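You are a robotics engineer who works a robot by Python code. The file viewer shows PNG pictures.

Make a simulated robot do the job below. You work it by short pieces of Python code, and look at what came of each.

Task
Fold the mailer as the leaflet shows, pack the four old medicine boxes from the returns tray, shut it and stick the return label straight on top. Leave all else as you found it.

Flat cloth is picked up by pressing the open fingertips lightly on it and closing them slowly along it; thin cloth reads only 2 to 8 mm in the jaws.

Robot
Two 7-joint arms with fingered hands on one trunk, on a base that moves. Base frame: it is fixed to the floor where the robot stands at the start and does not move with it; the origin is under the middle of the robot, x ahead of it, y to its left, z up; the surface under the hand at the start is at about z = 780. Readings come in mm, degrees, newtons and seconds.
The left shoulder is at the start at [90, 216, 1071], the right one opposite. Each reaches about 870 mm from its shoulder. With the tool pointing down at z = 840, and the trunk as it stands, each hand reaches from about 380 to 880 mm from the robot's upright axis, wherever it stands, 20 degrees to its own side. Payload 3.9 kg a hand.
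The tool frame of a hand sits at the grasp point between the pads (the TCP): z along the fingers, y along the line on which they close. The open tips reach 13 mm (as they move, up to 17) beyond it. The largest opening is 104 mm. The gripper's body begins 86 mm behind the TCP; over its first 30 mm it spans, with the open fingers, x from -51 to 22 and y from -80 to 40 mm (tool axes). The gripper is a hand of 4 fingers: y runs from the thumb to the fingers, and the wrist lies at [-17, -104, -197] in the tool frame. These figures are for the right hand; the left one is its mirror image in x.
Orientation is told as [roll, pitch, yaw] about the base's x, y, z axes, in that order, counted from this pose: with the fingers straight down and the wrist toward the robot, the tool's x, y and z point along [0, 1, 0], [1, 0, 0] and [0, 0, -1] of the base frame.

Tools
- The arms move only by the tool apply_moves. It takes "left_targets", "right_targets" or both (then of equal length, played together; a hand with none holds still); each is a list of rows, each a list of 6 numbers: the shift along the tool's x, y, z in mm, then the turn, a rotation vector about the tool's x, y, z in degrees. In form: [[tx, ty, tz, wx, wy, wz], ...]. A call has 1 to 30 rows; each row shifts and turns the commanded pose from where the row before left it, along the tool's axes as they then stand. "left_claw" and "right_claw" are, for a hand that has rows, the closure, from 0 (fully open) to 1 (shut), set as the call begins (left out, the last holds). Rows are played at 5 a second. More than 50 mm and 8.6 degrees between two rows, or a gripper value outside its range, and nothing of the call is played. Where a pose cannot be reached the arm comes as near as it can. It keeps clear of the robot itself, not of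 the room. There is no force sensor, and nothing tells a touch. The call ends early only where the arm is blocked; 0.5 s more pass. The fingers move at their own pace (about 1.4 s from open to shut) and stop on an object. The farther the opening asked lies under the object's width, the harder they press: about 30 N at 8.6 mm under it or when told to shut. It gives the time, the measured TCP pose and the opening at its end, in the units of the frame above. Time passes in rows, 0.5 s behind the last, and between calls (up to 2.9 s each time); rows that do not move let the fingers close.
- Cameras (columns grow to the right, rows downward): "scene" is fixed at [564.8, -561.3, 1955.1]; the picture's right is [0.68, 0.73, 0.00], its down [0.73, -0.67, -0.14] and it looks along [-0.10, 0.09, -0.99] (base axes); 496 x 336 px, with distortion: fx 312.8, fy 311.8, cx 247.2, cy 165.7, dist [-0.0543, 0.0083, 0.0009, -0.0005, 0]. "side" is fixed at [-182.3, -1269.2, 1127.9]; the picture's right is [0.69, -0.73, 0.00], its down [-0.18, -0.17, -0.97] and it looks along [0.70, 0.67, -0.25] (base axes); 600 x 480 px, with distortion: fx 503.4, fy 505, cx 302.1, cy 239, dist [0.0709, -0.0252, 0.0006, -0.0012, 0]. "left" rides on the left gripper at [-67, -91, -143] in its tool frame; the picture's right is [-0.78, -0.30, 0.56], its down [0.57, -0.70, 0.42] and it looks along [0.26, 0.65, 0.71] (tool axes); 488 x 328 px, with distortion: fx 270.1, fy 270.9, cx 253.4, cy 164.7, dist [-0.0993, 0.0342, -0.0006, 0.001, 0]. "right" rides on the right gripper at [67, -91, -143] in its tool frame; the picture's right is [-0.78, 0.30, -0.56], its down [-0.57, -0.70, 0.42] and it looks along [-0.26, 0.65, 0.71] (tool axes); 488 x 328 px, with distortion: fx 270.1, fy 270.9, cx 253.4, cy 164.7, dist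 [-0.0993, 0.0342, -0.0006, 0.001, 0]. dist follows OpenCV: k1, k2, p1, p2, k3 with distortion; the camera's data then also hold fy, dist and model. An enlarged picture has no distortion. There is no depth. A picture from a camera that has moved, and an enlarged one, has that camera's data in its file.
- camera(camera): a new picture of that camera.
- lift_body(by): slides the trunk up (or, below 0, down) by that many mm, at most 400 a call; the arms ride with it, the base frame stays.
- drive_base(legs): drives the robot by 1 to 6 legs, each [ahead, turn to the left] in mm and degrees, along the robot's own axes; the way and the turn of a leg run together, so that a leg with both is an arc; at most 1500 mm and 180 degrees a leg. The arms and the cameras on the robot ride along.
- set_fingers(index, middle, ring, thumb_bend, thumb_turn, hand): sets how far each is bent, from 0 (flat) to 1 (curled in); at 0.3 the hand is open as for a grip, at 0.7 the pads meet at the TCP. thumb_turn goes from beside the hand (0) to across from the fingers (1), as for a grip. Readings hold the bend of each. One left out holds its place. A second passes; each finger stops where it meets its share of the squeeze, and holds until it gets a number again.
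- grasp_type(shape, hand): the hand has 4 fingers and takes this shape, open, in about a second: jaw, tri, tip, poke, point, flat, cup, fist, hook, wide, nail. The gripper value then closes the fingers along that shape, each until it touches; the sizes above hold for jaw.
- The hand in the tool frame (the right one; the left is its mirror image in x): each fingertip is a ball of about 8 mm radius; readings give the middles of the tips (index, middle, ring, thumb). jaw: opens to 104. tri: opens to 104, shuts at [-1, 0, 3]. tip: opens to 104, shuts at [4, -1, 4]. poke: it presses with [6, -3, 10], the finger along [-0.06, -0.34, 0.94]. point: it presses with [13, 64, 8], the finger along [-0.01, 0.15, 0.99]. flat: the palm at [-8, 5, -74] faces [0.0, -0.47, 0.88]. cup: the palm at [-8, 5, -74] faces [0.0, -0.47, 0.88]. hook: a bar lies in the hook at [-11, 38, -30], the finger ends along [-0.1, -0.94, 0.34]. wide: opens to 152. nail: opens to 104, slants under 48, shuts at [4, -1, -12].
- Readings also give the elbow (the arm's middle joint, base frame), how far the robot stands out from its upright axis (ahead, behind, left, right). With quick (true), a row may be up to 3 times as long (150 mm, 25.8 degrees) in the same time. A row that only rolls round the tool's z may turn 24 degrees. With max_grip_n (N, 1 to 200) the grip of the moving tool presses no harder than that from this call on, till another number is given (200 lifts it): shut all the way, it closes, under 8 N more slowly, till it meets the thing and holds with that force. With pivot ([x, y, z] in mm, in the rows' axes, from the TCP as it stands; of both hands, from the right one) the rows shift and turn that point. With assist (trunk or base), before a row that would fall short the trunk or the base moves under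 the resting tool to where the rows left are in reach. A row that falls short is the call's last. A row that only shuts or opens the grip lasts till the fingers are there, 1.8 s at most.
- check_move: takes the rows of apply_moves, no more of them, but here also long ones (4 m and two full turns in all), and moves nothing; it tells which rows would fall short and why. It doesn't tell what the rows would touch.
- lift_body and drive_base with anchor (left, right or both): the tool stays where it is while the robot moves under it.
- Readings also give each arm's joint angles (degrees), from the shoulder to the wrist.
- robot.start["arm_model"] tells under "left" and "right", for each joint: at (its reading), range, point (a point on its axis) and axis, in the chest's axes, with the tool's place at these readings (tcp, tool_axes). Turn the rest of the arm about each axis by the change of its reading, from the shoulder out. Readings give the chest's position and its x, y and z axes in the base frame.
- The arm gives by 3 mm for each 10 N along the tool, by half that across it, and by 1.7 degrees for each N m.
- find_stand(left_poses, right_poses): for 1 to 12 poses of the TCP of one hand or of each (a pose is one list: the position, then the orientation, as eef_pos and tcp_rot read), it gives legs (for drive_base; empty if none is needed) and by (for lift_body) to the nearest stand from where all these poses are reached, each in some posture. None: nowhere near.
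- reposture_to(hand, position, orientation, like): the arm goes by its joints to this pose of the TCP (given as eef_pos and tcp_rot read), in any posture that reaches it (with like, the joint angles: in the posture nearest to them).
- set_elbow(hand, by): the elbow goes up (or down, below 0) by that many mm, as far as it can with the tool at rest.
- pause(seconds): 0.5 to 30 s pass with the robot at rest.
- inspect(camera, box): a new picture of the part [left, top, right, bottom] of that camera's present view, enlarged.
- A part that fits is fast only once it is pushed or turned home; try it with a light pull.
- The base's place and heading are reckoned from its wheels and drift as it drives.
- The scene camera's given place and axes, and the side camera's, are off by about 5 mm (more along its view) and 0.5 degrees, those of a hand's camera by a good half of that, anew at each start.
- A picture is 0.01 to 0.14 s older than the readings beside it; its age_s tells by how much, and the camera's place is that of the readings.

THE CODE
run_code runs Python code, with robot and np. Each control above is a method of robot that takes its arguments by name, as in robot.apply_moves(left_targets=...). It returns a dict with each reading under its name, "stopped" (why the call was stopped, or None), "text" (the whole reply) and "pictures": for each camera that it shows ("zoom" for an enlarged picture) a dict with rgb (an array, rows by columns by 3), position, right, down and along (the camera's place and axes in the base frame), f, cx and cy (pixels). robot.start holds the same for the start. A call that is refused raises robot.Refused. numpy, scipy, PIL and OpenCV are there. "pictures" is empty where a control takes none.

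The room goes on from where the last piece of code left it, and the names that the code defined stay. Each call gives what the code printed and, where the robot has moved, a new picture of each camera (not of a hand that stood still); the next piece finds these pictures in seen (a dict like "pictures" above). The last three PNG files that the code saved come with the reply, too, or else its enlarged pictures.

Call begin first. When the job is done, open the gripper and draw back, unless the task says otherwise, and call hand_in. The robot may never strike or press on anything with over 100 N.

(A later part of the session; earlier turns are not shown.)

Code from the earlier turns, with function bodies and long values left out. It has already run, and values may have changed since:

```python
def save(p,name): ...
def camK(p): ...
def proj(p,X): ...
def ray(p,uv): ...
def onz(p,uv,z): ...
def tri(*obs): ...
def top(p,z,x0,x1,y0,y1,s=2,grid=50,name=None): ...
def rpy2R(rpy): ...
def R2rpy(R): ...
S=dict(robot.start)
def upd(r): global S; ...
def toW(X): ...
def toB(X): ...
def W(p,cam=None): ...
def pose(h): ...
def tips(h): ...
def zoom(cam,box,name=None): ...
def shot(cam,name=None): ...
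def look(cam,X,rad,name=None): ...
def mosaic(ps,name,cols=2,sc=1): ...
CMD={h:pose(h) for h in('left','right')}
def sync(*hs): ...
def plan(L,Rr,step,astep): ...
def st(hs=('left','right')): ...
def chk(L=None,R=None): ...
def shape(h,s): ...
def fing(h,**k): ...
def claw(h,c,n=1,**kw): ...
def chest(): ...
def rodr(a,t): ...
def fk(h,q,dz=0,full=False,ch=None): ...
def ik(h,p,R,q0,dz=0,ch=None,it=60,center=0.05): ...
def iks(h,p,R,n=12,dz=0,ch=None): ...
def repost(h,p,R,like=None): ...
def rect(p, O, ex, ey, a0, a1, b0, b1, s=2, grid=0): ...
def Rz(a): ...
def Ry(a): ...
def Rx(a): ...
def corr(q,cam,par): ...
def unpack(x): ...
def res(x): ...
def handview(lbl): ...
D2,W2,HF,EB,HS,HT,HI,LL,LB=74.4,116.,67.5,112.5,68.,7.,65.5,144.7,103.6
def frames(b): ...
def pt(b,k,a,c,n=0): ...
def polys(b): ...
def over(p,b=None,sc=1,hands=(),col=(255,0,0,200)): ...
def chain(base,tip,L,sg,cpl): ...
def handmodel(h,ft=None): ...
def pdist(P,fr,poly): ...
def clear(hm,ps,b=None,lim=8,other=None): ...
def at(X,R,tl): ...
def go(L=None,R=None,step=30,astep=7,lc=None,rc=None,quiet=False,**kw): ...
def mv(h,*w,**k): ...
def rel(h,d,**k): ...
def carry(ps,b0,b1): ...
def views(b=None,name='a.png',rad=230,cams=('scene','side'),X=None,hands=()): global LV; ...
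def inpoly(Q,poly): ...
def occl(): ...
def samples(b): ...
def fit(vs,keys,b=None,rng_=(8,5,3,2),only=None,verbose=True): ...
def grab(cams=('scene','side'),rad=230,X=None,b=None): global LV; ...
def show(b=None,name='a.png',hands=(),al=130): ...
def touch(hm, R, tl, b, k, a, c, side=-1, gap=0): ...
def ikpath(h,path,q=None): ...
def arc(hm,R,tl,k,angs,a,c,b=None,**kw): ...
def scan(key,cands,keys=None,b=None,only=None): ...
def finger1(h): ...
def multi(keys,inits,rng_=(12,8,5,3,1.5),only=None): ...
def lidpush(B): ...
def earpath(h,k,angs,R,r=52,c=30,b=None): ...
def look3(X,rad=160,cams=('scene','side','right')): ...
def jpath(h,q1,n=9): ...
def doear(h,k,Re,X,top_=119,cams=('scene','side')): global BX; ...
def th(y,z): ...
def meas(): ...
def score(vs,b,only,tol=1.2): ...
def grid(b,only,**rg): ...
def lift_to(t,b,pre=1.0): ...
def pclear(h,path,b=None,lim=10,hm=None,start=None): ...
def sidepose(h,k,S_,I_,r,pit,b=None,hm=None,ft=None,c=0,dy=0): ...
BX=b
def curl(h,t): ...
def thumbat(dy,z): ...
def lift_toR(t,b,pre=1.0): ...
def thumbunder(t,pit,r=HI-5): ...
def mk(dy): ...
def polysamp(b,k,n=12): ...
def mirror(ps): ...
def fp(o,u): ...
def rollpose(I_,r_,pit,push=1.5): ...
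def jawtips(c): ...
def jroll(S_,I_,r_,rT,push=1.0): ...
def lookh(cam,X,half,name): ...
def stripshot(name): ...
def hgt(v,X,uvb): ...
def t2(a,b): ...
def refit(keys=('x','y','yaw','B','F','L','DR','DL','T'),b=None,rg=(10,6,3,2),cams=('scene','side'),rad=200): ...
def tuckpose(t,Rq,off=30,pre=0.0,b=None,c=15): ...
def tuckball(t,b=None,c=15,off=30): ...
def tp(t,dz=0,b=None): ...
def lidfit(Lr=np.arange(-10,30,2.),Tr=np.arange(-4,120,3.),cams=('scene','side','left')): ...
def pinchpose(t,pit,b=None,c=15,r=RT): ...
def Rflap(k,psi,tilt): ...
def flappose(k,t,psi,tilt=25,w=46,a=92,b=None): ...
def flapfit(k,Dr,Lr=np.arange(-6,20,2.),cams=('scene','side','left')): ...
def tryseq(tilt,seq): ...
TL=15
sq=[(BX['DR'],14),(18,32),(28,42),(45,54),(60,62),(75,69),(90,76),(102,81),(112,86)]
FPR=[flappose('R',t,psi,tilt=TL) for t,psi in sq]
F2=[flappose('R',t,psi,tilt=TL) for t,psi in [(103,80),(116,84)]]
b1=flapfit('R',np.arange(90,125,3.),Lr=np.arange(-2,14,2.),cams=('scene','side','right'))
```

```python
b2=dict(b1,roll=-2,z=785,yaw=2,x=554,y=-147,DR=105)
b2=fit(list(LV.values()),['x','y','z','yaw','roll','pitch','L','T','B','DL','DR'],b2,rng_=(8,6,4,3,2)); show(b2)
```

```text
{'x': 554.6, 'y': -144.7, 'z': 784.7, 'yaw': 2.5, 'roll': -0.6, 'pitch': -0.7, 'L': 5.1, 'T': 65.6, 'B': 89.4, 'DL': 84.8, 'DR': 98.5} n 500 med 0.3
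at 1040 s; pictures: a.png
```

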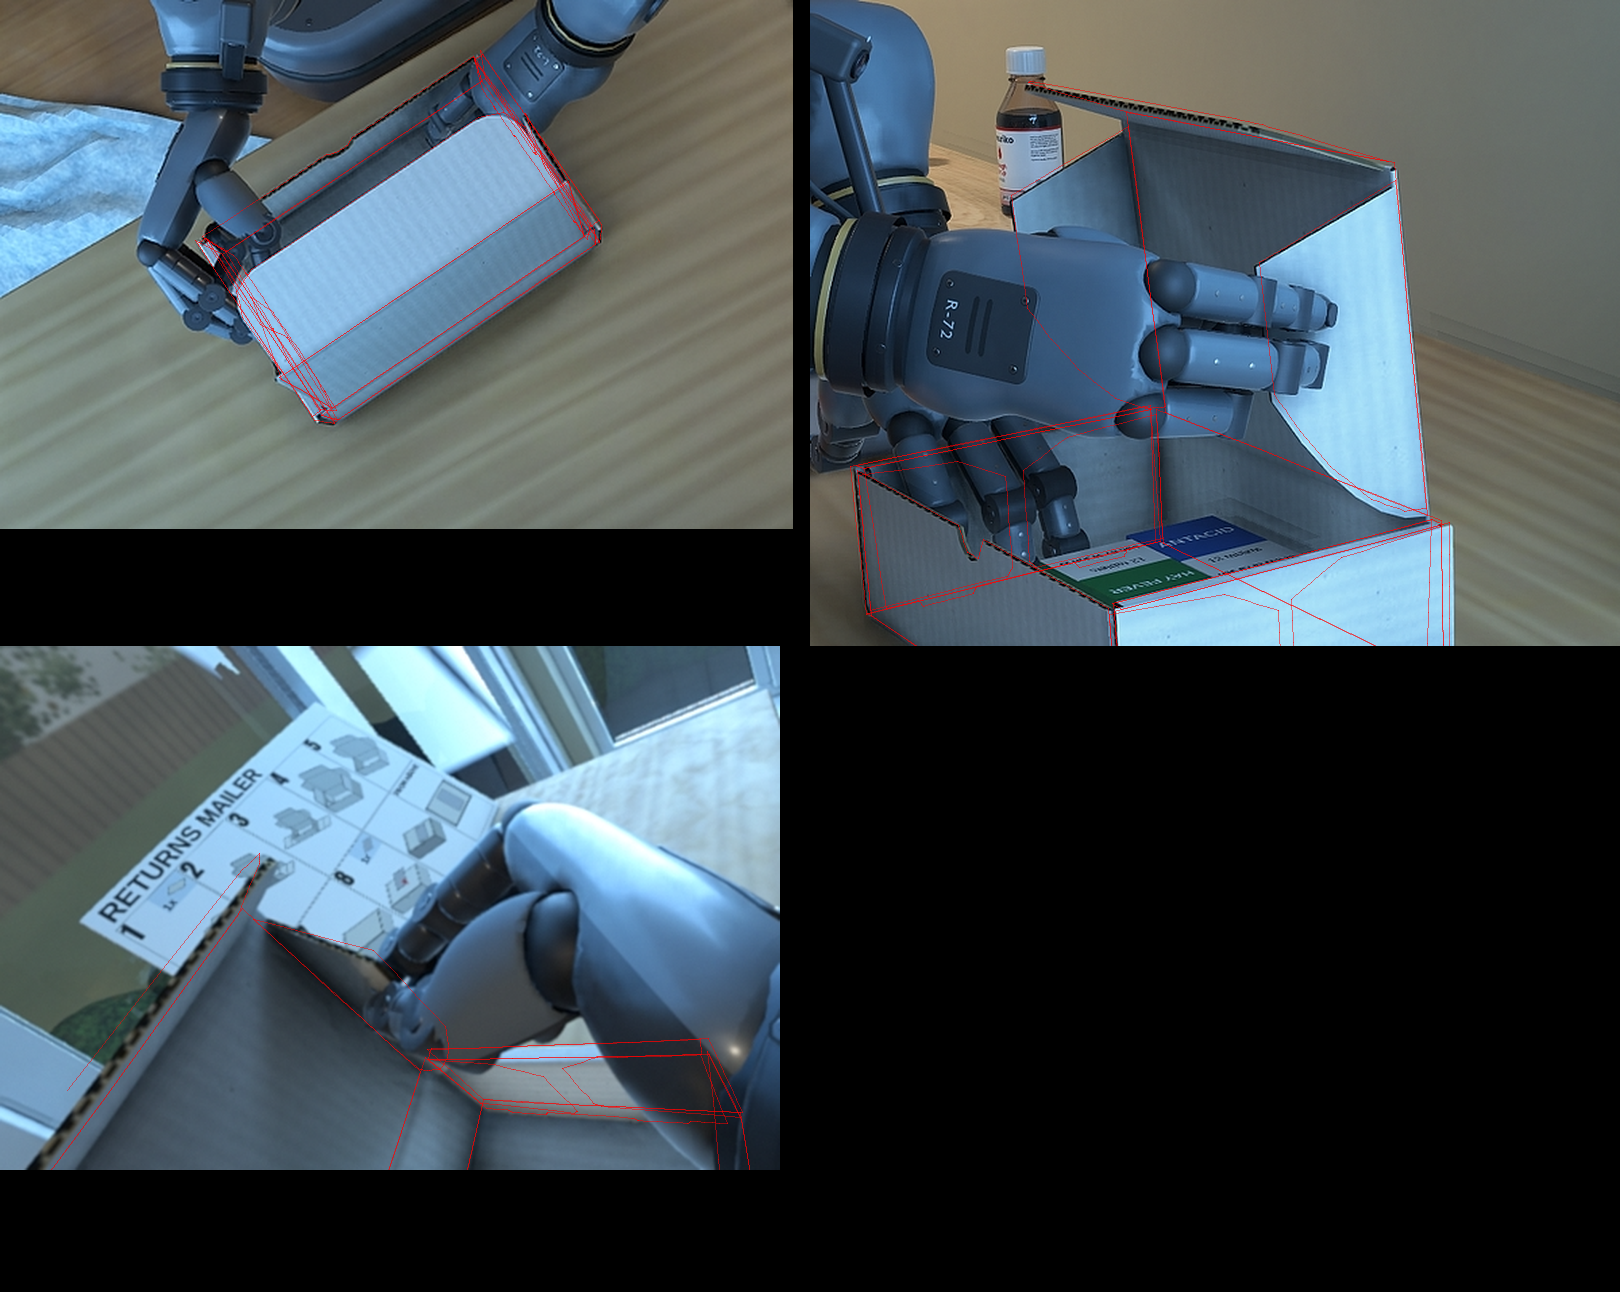

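```python
rel('left',[0,0,-5],step=3)
p,R=CMD['right']
tg=[(p+np.array([2,6,-2]),Rflap('R',88,TL)),(p+np.array([5,12,-3]),Rflap('R',92,TL))]
print(chk(R=tg).split('\n')[0])
mv('right',*tg,step=3,astep=2)
grab(cams=('scene','side','right'),rad=170,X=pt(BX,'base',40,0,140))
b2=fit(list(LV.values()),['x','y','z','yaw','roll','pitch','L','T','B','DL','DR'],dict(b2,DR=108,y=b2['y']+2),rng_=(8,6,4,3,2)); show(b2)
```

```text
left p [501.9   1.7 792.5] rpy [  1.  10. -85.] err [ 1.1 -0.1  8.8] [-3.6 -1.2  0.3] w 151.1 bend [0.13, 0.16, 0.12, 0.0, 0.96] q [ 62  41 -84  98  76 -46 -17]
every row is in reach
right p [ 579.5 -227.6  935.1] rpy [ 76.   0. -93.] err [-0.  -4.5 -1.1] [-0.  -0.8 -0.5] w 0.1 bend [0.69, 0.71, 1.0, 0.69, 1.0] q [ -1  12 -30  99 -67 -72 166]
{'x': 557.8, 'y': -142.8, 'z': 784.1, 'yaw': 4.3, 'roll': -0.4, 'pitch': -0.8, 'L': 7.4, 'T': 65.9, 'B': 89.2, 'DL': 84.8, 'DR': 109.0} n 497 med 0.38
at 1043 s; pictures: scene, right, left, side, a.png
```

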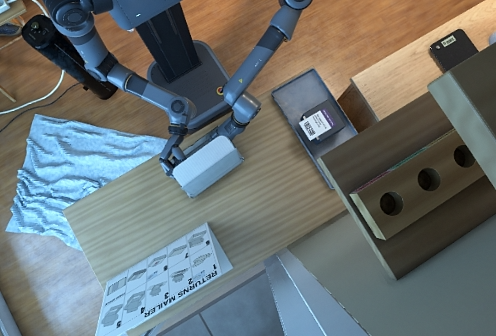

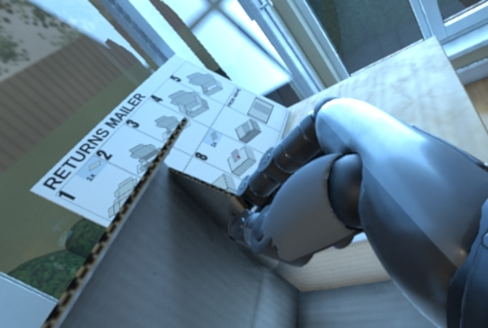

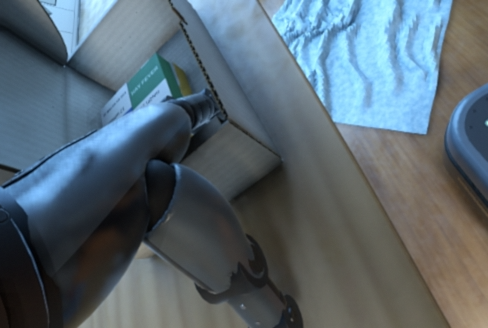

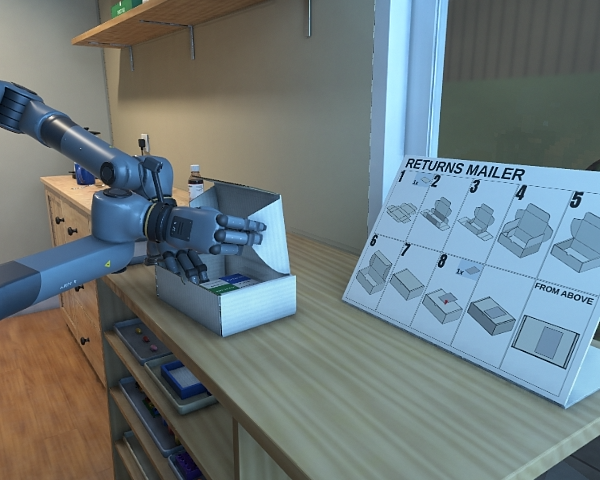

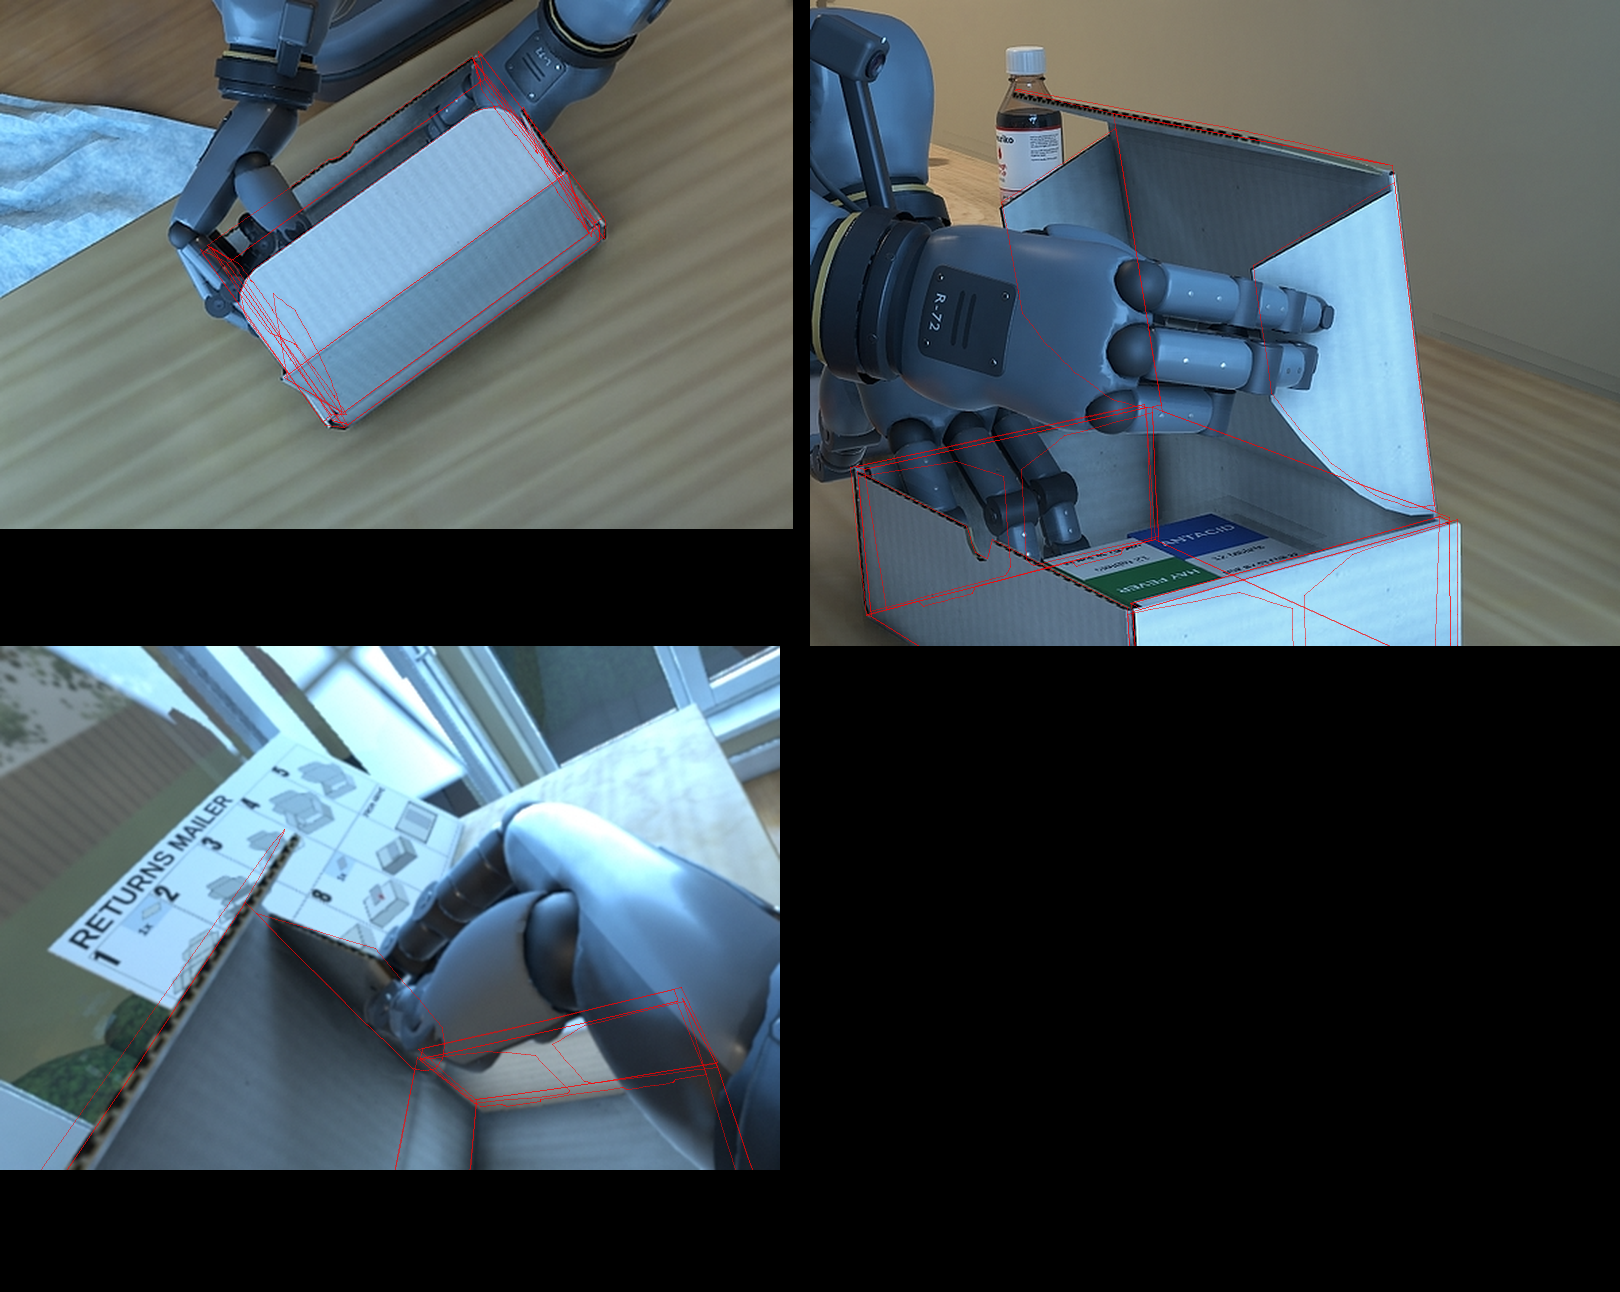

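```python
rel('right',[1.5,4,-0.5],step=2)
upd(robot.pause(seconds=1.0))
b3=dict(b2,z=781.5,roll=0,pitch=0,x=556,y=-145,yaw=3.5,L=4,B=90)
bk=[flappose('R',t,psi,tilt=TL,b=b3)[0] for t,psi in [(103,85),(88,77)]]
print([x[0].round(0) for x in bk],pose('right')[0].round(0))
sync('right'); mv('right',*bk,step=5,astep=3)
claw('right',0.7,3,max_grip_n=200)
grab(cams=('scene','side','right'),rad=170,X=pt(BX,'base',40,0,140))
b1=fit(list(LV.values()),['x','y','yaw','L','T','B','DL','DR'],dict(b3,DR=84),rng_=(8,6,4,3,2)); show(b1)
```

```text
right p [ 580.3 -222.9  935.3] rpy [ 76.   0. -93.] err [-0.8 -3.8 -0.4] [ 0.1 -0.6 -0.4] w 0.1 bend [0.69, 0.71, 1.0, 0.69, 1.0] q [ -1  12 -30  98 -68 -72 166]
[array([ 582., -237.,  939.]), array([ 581., -249.,  938.])] [ 580. -223.  935.]
right p [ 581.1 -247.9  938.6] rpy [ 75.  -0. -77.] err [-0.1  1.5  0.1] [-0.4  0.3  0.4] w 0.1 bend [0.69, 0.71, 1.0, 0.69, 1.0] q [ -8  23 -25 107 -58 -53 161]
{'x': 556.5, 'y': -138.8, 'yaw': 5.2, 'L': 2.4, 'T': 62.6, 'B': 90.4, 'DL': 83.5, 'DR': 80.0} n 508 med 0.42
at 1048 s; pictures: scene, right, side, a.png
```

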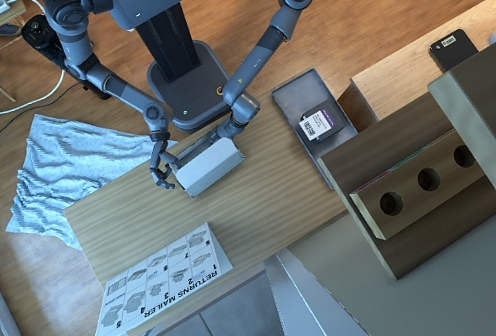

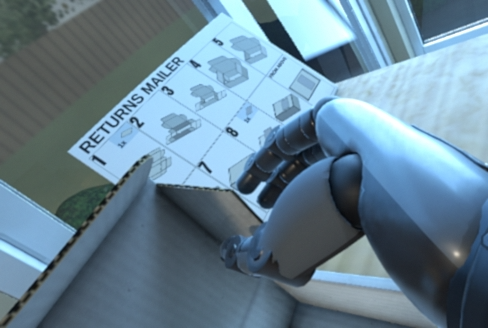

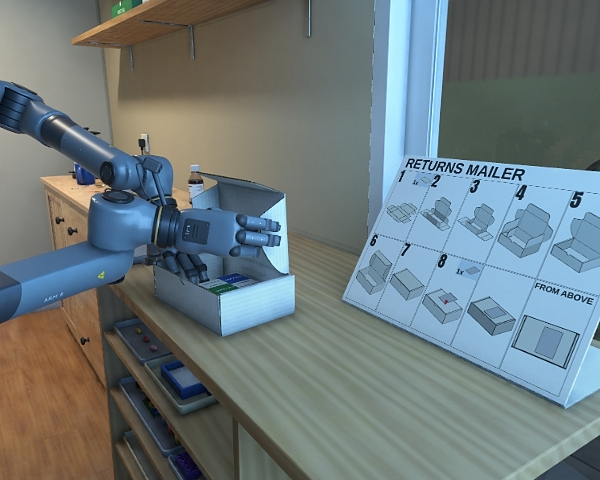

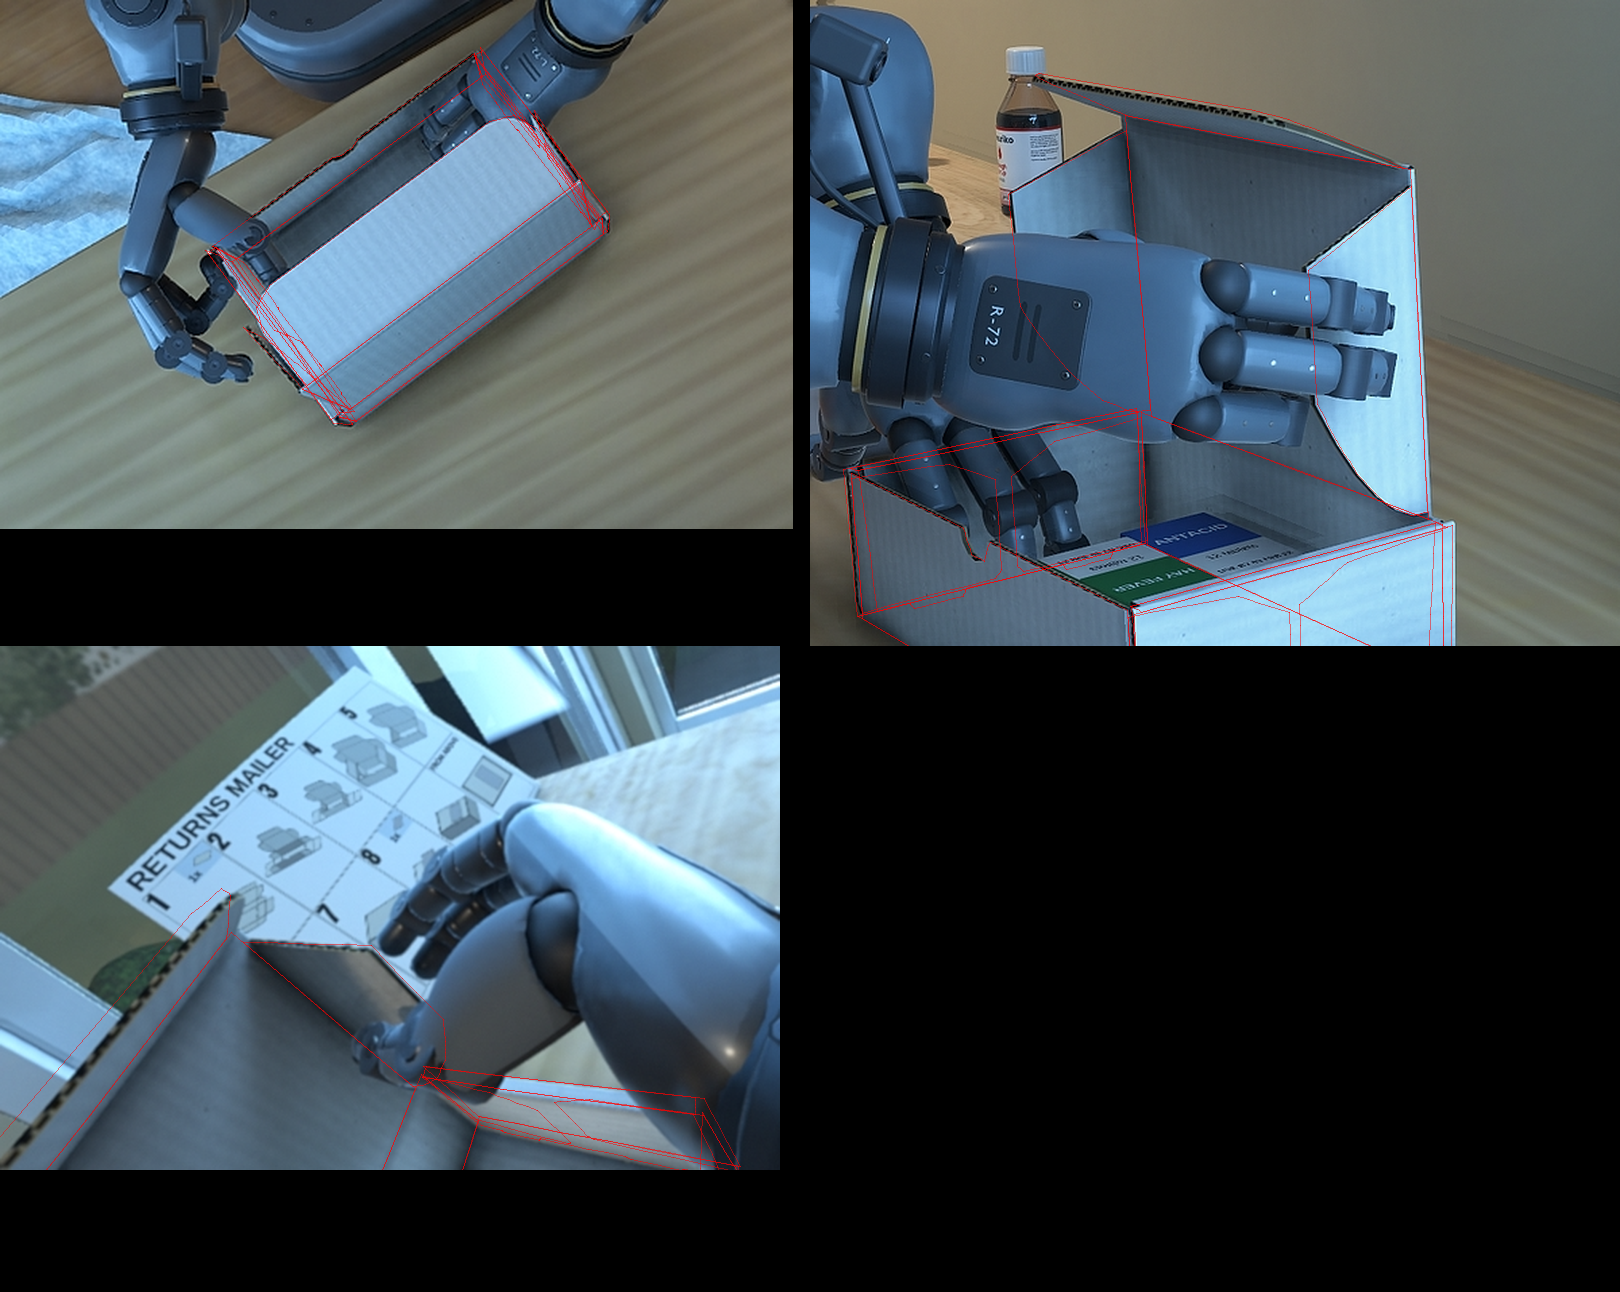

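```python
BX.update(b1)
print(tips('left').round(1))
sync('right')
F3=[flappose('R',t,psi,tilt=TL)[0] for t,psi in [(80,76),(92,84),(104,90),(116,96)]]
print([x[0].round(0) for x in F3]); print(chk(R=F3).split('\n')[0])
mv('right',F3[0],step=5,astep=3)
claw('right',1.0,3,max_grip_n=20)
F3[2]=(F3[2][0]+np.array([-1,2,-1]),F3[2][1]); F3[3]=(F3[3][0]+np.array([-3,4,-2]),F3[3][1])
mv('right',*F3[1:],step=3,astep=2)
grab(cams=('scene','side','right'),rad=170,X=pt(BX,'base',40,0,140))
b2=fit(list(LV.values()),['x','y','z','yaw','roll','pitch','L','T','B','DL','DR'],dict(BX,DR=112,y=BX['y']+2),rng_=(8,6,4,3,2)); show(b2)
```

```text
[[494.1 -88.6 793.2]
 [519.4 -87.  792.6]
 [546.1 -85.3 795.7]
 [494.1  76.2 822.2]]
[array([ 587., -249.,  940.]), array([ 586., -239.,  940.]), array([ 586., -229.,  940.]), array([ 589., -219.,  940.])]
every row is in reach
right p [ 587.2 -247.5  940.4] rpy [ 75.   0. -71.] err [-0.2  1.3  0.8] [0.3 0.2 0. ] w 31.1 bend [0.58, 0.58, 0.95, 0.57, 1.0] q [-10  21 -21 108 -54 -43 156]
right p [ 587.5 -214.9  936.7] rpy [ 75.   1. -91.] err [ 1.9  0.4 -1.1] [ 0.7 -0.1 -0.4] w 0.0 bend [0.7, 0.71, 1.0, 0.68, 1.0] q [  0  12 -30  98 -66 -71 164]
{'x': 559.0, 'y': -132.7, 'z': 783.9, 'yaw': 7.4, 'roll': -0.0, 'pitch': -0.9, 'L': 6.5, 'T': 66.4, 'B': 89.2, 'DL': 85.5, 'DR': 111.8} n 481 med 0.36
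at 1055 s; pictures: scene, right, side, a.png
```

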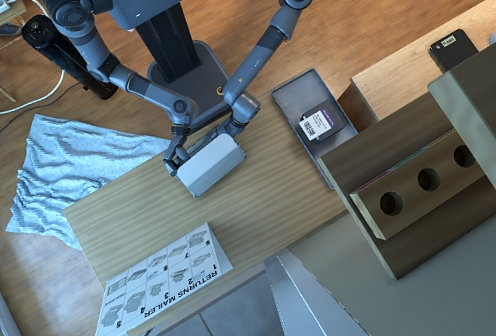

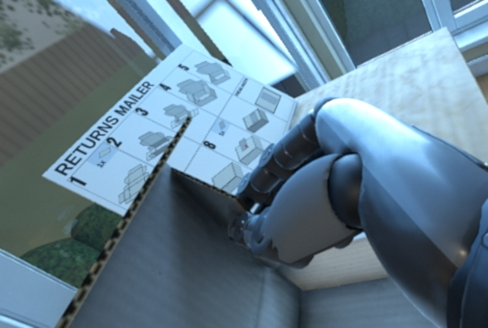

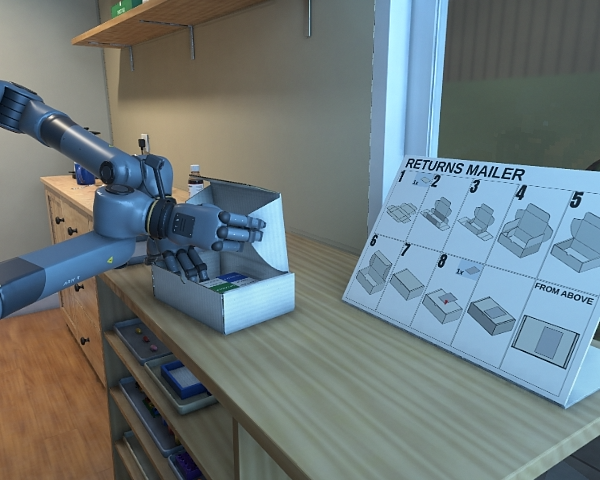

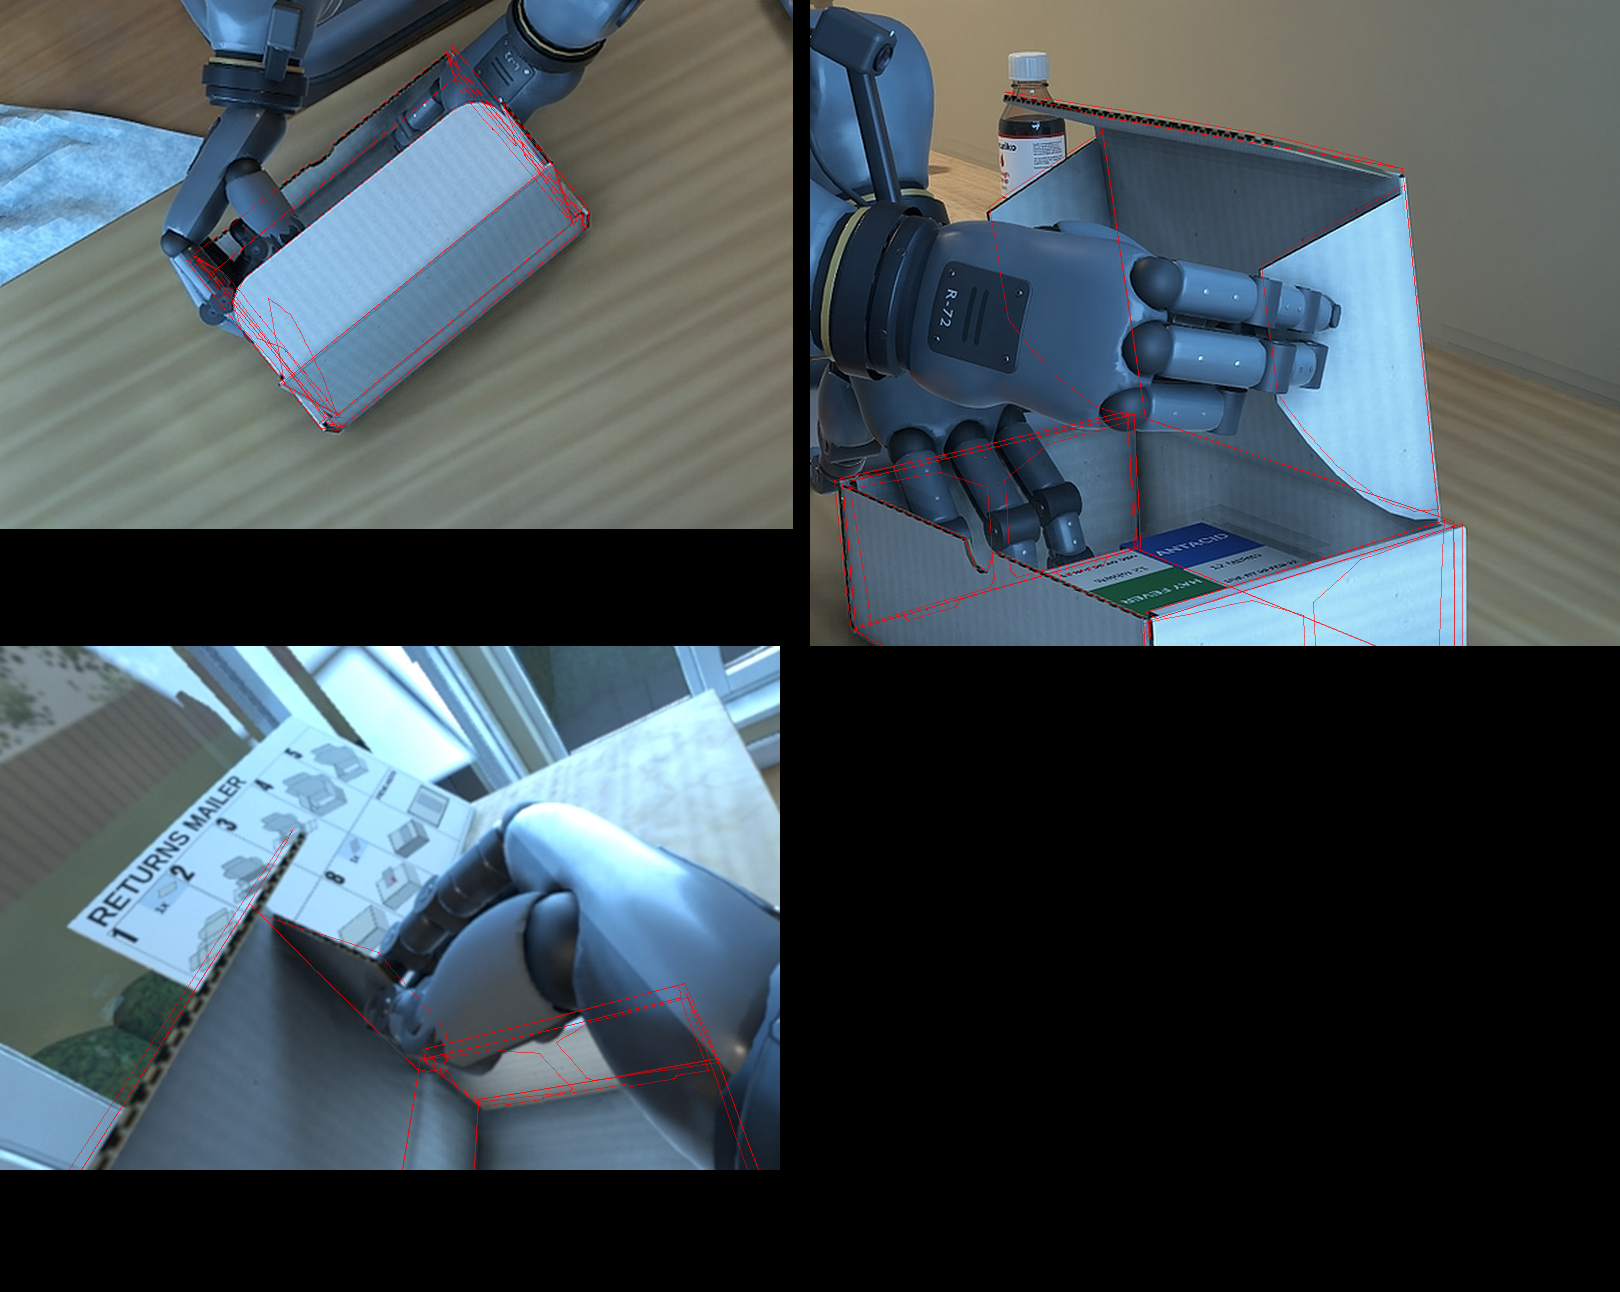

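```python
rel('right',[-4,2,0],step=2)
upd(robot.pause(seconds=15))
grab(cams=('scene','side','right'),rad=170,X=pt(BX,'base',40,0,140))
b2=fit(list(LV.values()),['x','y','z','yaw','roll','pitch','L','T','B','DL','DR'],b2,rng_=(4,3,2))
b3=dict(b2,z=781.5,roll=0,pitch=0,x=b2['x']-2,L=3,B=90); BX.update(b3)
bk=[flappose('R',t,psi,tilt=TL,b=b3)[0] for t,psi in [(103,88),(88,80)]]
print([x[0].round(0) for x in bk],pose('right')[0].round(0))
sync('right'); mv('right',*bk,step=5,astep=3)
claw('right',0.7,3,max_grip_n=200)
grab(cams=('scene','side','right'),rad=170,X=pt(BX,'base',40,0,140))
b1=fit(list(LV.values()),['x','y','yaw','L','T','B','DL','DR'],dict(b3,DR=84),rng_=(8,6,4,3,2)); show(b1)
```

```text
right p [ 583.2 -214.1  936. ] rpy [ 75.   1. -91.] err [ 1.5 -0.9 -1.8] [ 0.7 -0.  -0.5] w 0.0 bend [0.7, 0.71, 1.0, 0.68, 1.0] q [ -1  12 -30  99 -66 -72 164]
{'x': 558.8, 'y': -132.7, 'z': 784.3, 'yaw': 7.3, 'roll': -0.5, 'pitch': -0.7, 'L': 9.0, 'T': 65.4, 'B': 89.5, 'DL': 85.4, 'DR': 113.1} n 464 med 0.32
[array([ 590., -223.,  939.]), array([ 591., -235.,  939.])] [ 583. -214.  936.]
right p [ 590.9 -233.2  939.1] rpy [ 75.  -0. -72.] err [ 0.3  1.8 -0.3] [-0.2  0.4  0.2] w 0.0 bend [0.71, 0.71, 1.0, 0.69, 1.0] q [ -7  22 -24 107 -55 -49 158]
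{'x': 558.8, 'y': -133.1, 'yaw': 7.7, 'L': 2.1, 'T': 63.0, 'B': 90.9, 'DL': 83.6, 'DR': 90.0} n 493 med 0.44
at 1075 s; pictures: scene, right, side, a.png
```

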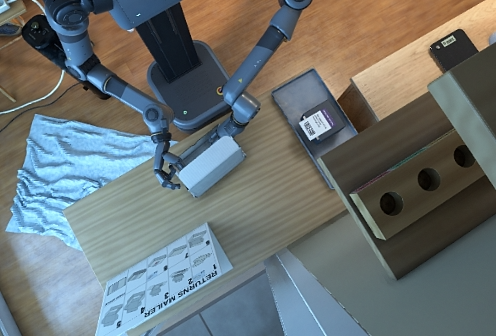

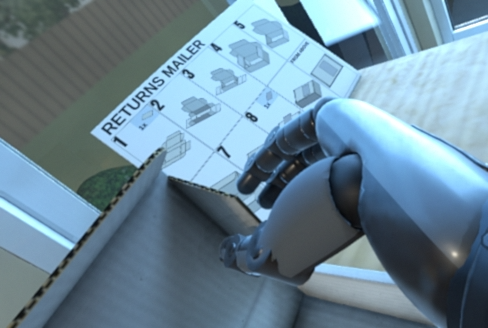

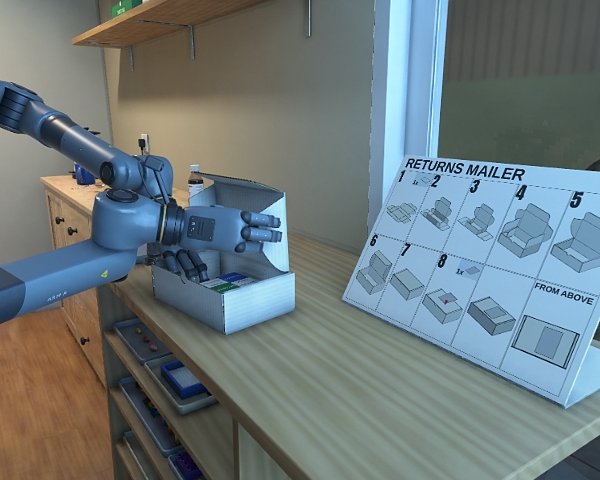

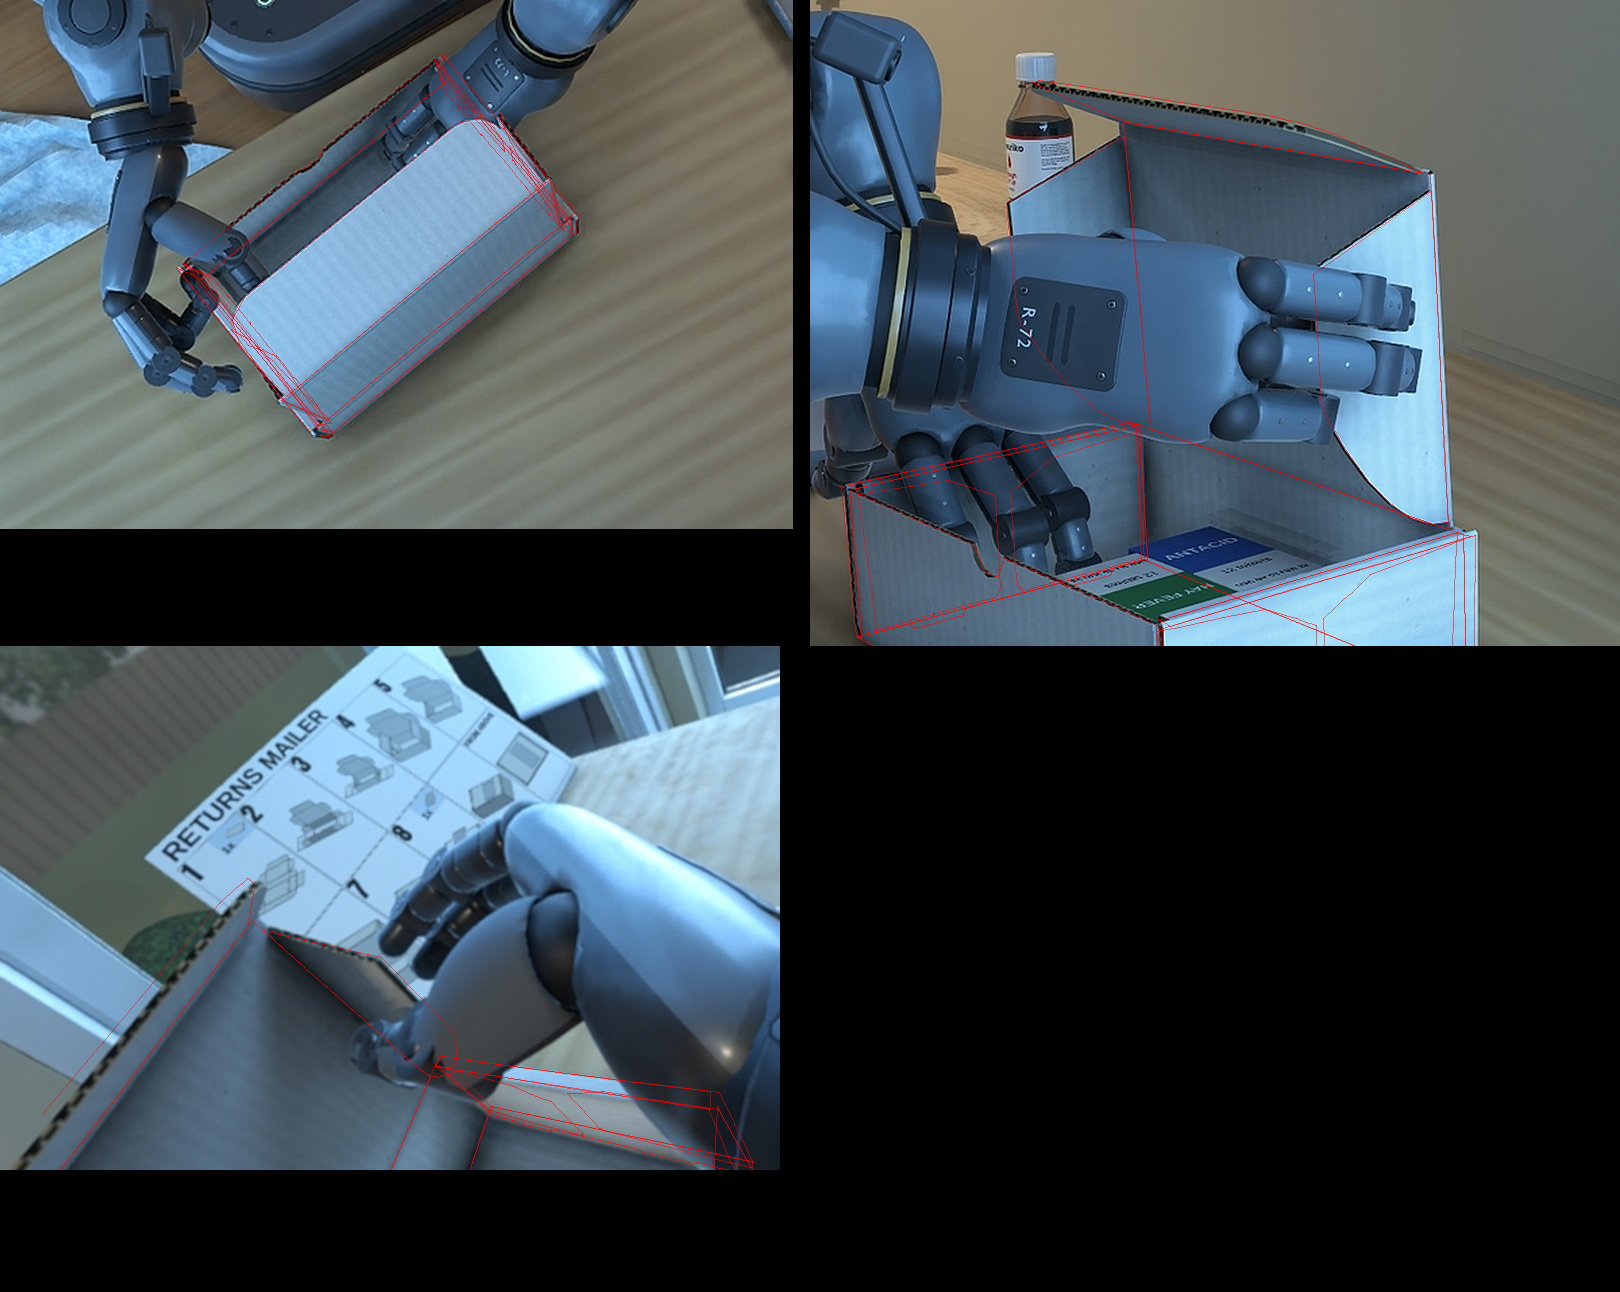

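```python
BX.update(b1)
sync('right'); p,R=CMD['right']
path=[(p-R[:,2]*45,R),(p-R[:,2]*70+np.array([0,-50,20]),Rflap('R',45,20)),(np.array([480,-330,1020.]),rpy2R([35,-10,-10])),(np.array([470,-280,1060.]),rpy2R([0,-10,8]))]
print(pclear('right',path)); print(chk(R=path).split('\n')[0])
p,R=pose('left'); R=rpy2R([0,14,-85])
pathL=[(p+np.array([0,2,8]),R),(p+np.array([-2,10,40]),R),(p+np.array([-6,14,80]),R),(p+np.array([-25,25,115]),R),(p+np.array([-30,130,150]),R)]
print(pclear('left',pathL,start=pose('left'),lim=12)); print(chk(L=pathL).split('\n')[0])
```

```text
{}
right hand would fall short: row 4 (row 4: joint 1, 7 at its end (1 is at the shoulder); short by 57.0 mm and 31.0 degrees; another posture of the arm reaches the last pose; with assist the robot looks for a place from which the rows are in reach)
{'base': (0, ('midT', 1.5)), 'F': (2, ('idxT', 7.1)), 'DL': (1, ('palm', 1.1)), 'table': (0, ('midT', 4.5)), 'stack': (0, ('mid2', 2.4))}
every row is in reach
at 1075 s; pictures: scene, side
```

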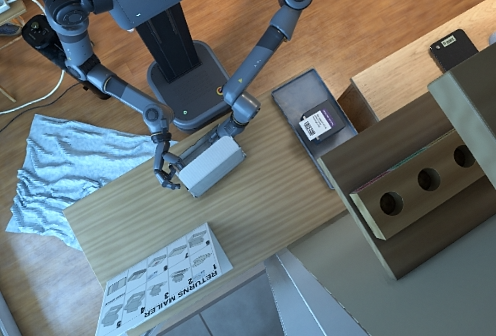

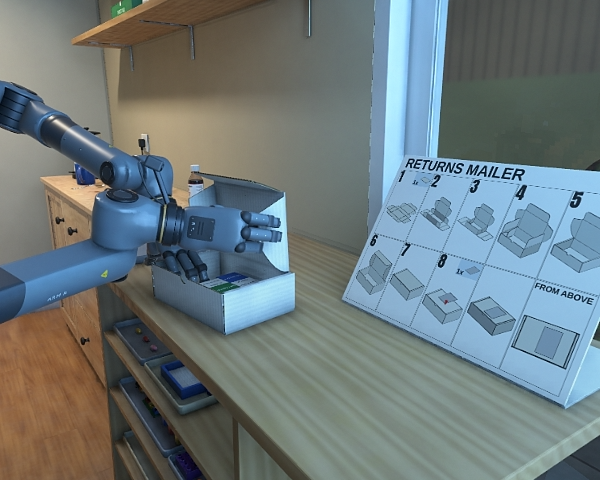

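```python
mv('right',*path[:2],(np.array([500,-400,1020.]),Rflap('R',20,30)),step=15,astep=6)
pathL=[(p+np.array([-1,2,8]),R),(p+np.array([-6,8,40]),R),(p+np.array([-8,10,72]),R),(p+np.array([-30,20,100]),R),(p+np.array([-35,60,130]),R),(p+np.array([-30,130,150]),R)]
print(pclear('left',pathL,start=pose('left'),lim=12))
mv('left',*pathL,step=12)
b1=refit(('x','y','yaw','B','F','L','DR','DL','T'),rg=(4,3,2)); BX.update(b1); show(b1)
print(D2,HF,LL,LB,W2,HS,HT,EB)
```

```text
right p [ 500.3 -399.1 1020.9] rpy [ 60.   0. -12.] err [0.3 0.9 0.9] [-0.3  0.1 -0.2] w 30.2 bend [0.58, 0.58, 0.95, 0.59, 1.0] q [-33  87   4  97  -8  35 148]
{'base': (0, ('midT', 1.7)), 'F': (2, ('idxT', 3.4)), 'DL': (1, ('palm', 4.6)), 'table': (0, ('midT', 4.7)), 'stack': (0, ('mid2', 2.8))}
left p [474.  128.7 942.7] rpy [  0.  14. -85.] err [0.2 1.5 0.3] [-0.5 -0.   0.3] w 152.0 bend [0.14, 0.16, 0.12, 0.0, 0.96] q [ 67  72 -73 123  94 -58 -23]
{'x': 558.4, 'y': -131.3, 'yaw': 7.8, 'B': 90.5, 'F': 90.3, 'L': 2.1, 'DR': 93.4, 'DL': 83.0, 'T': 66.4} n 530 med 0.39
74.4 67.5 144.7 103.6 116.0 68.0 7.0 112.5
at 1084 s; pictures: scene, right, left, side, a.png
```

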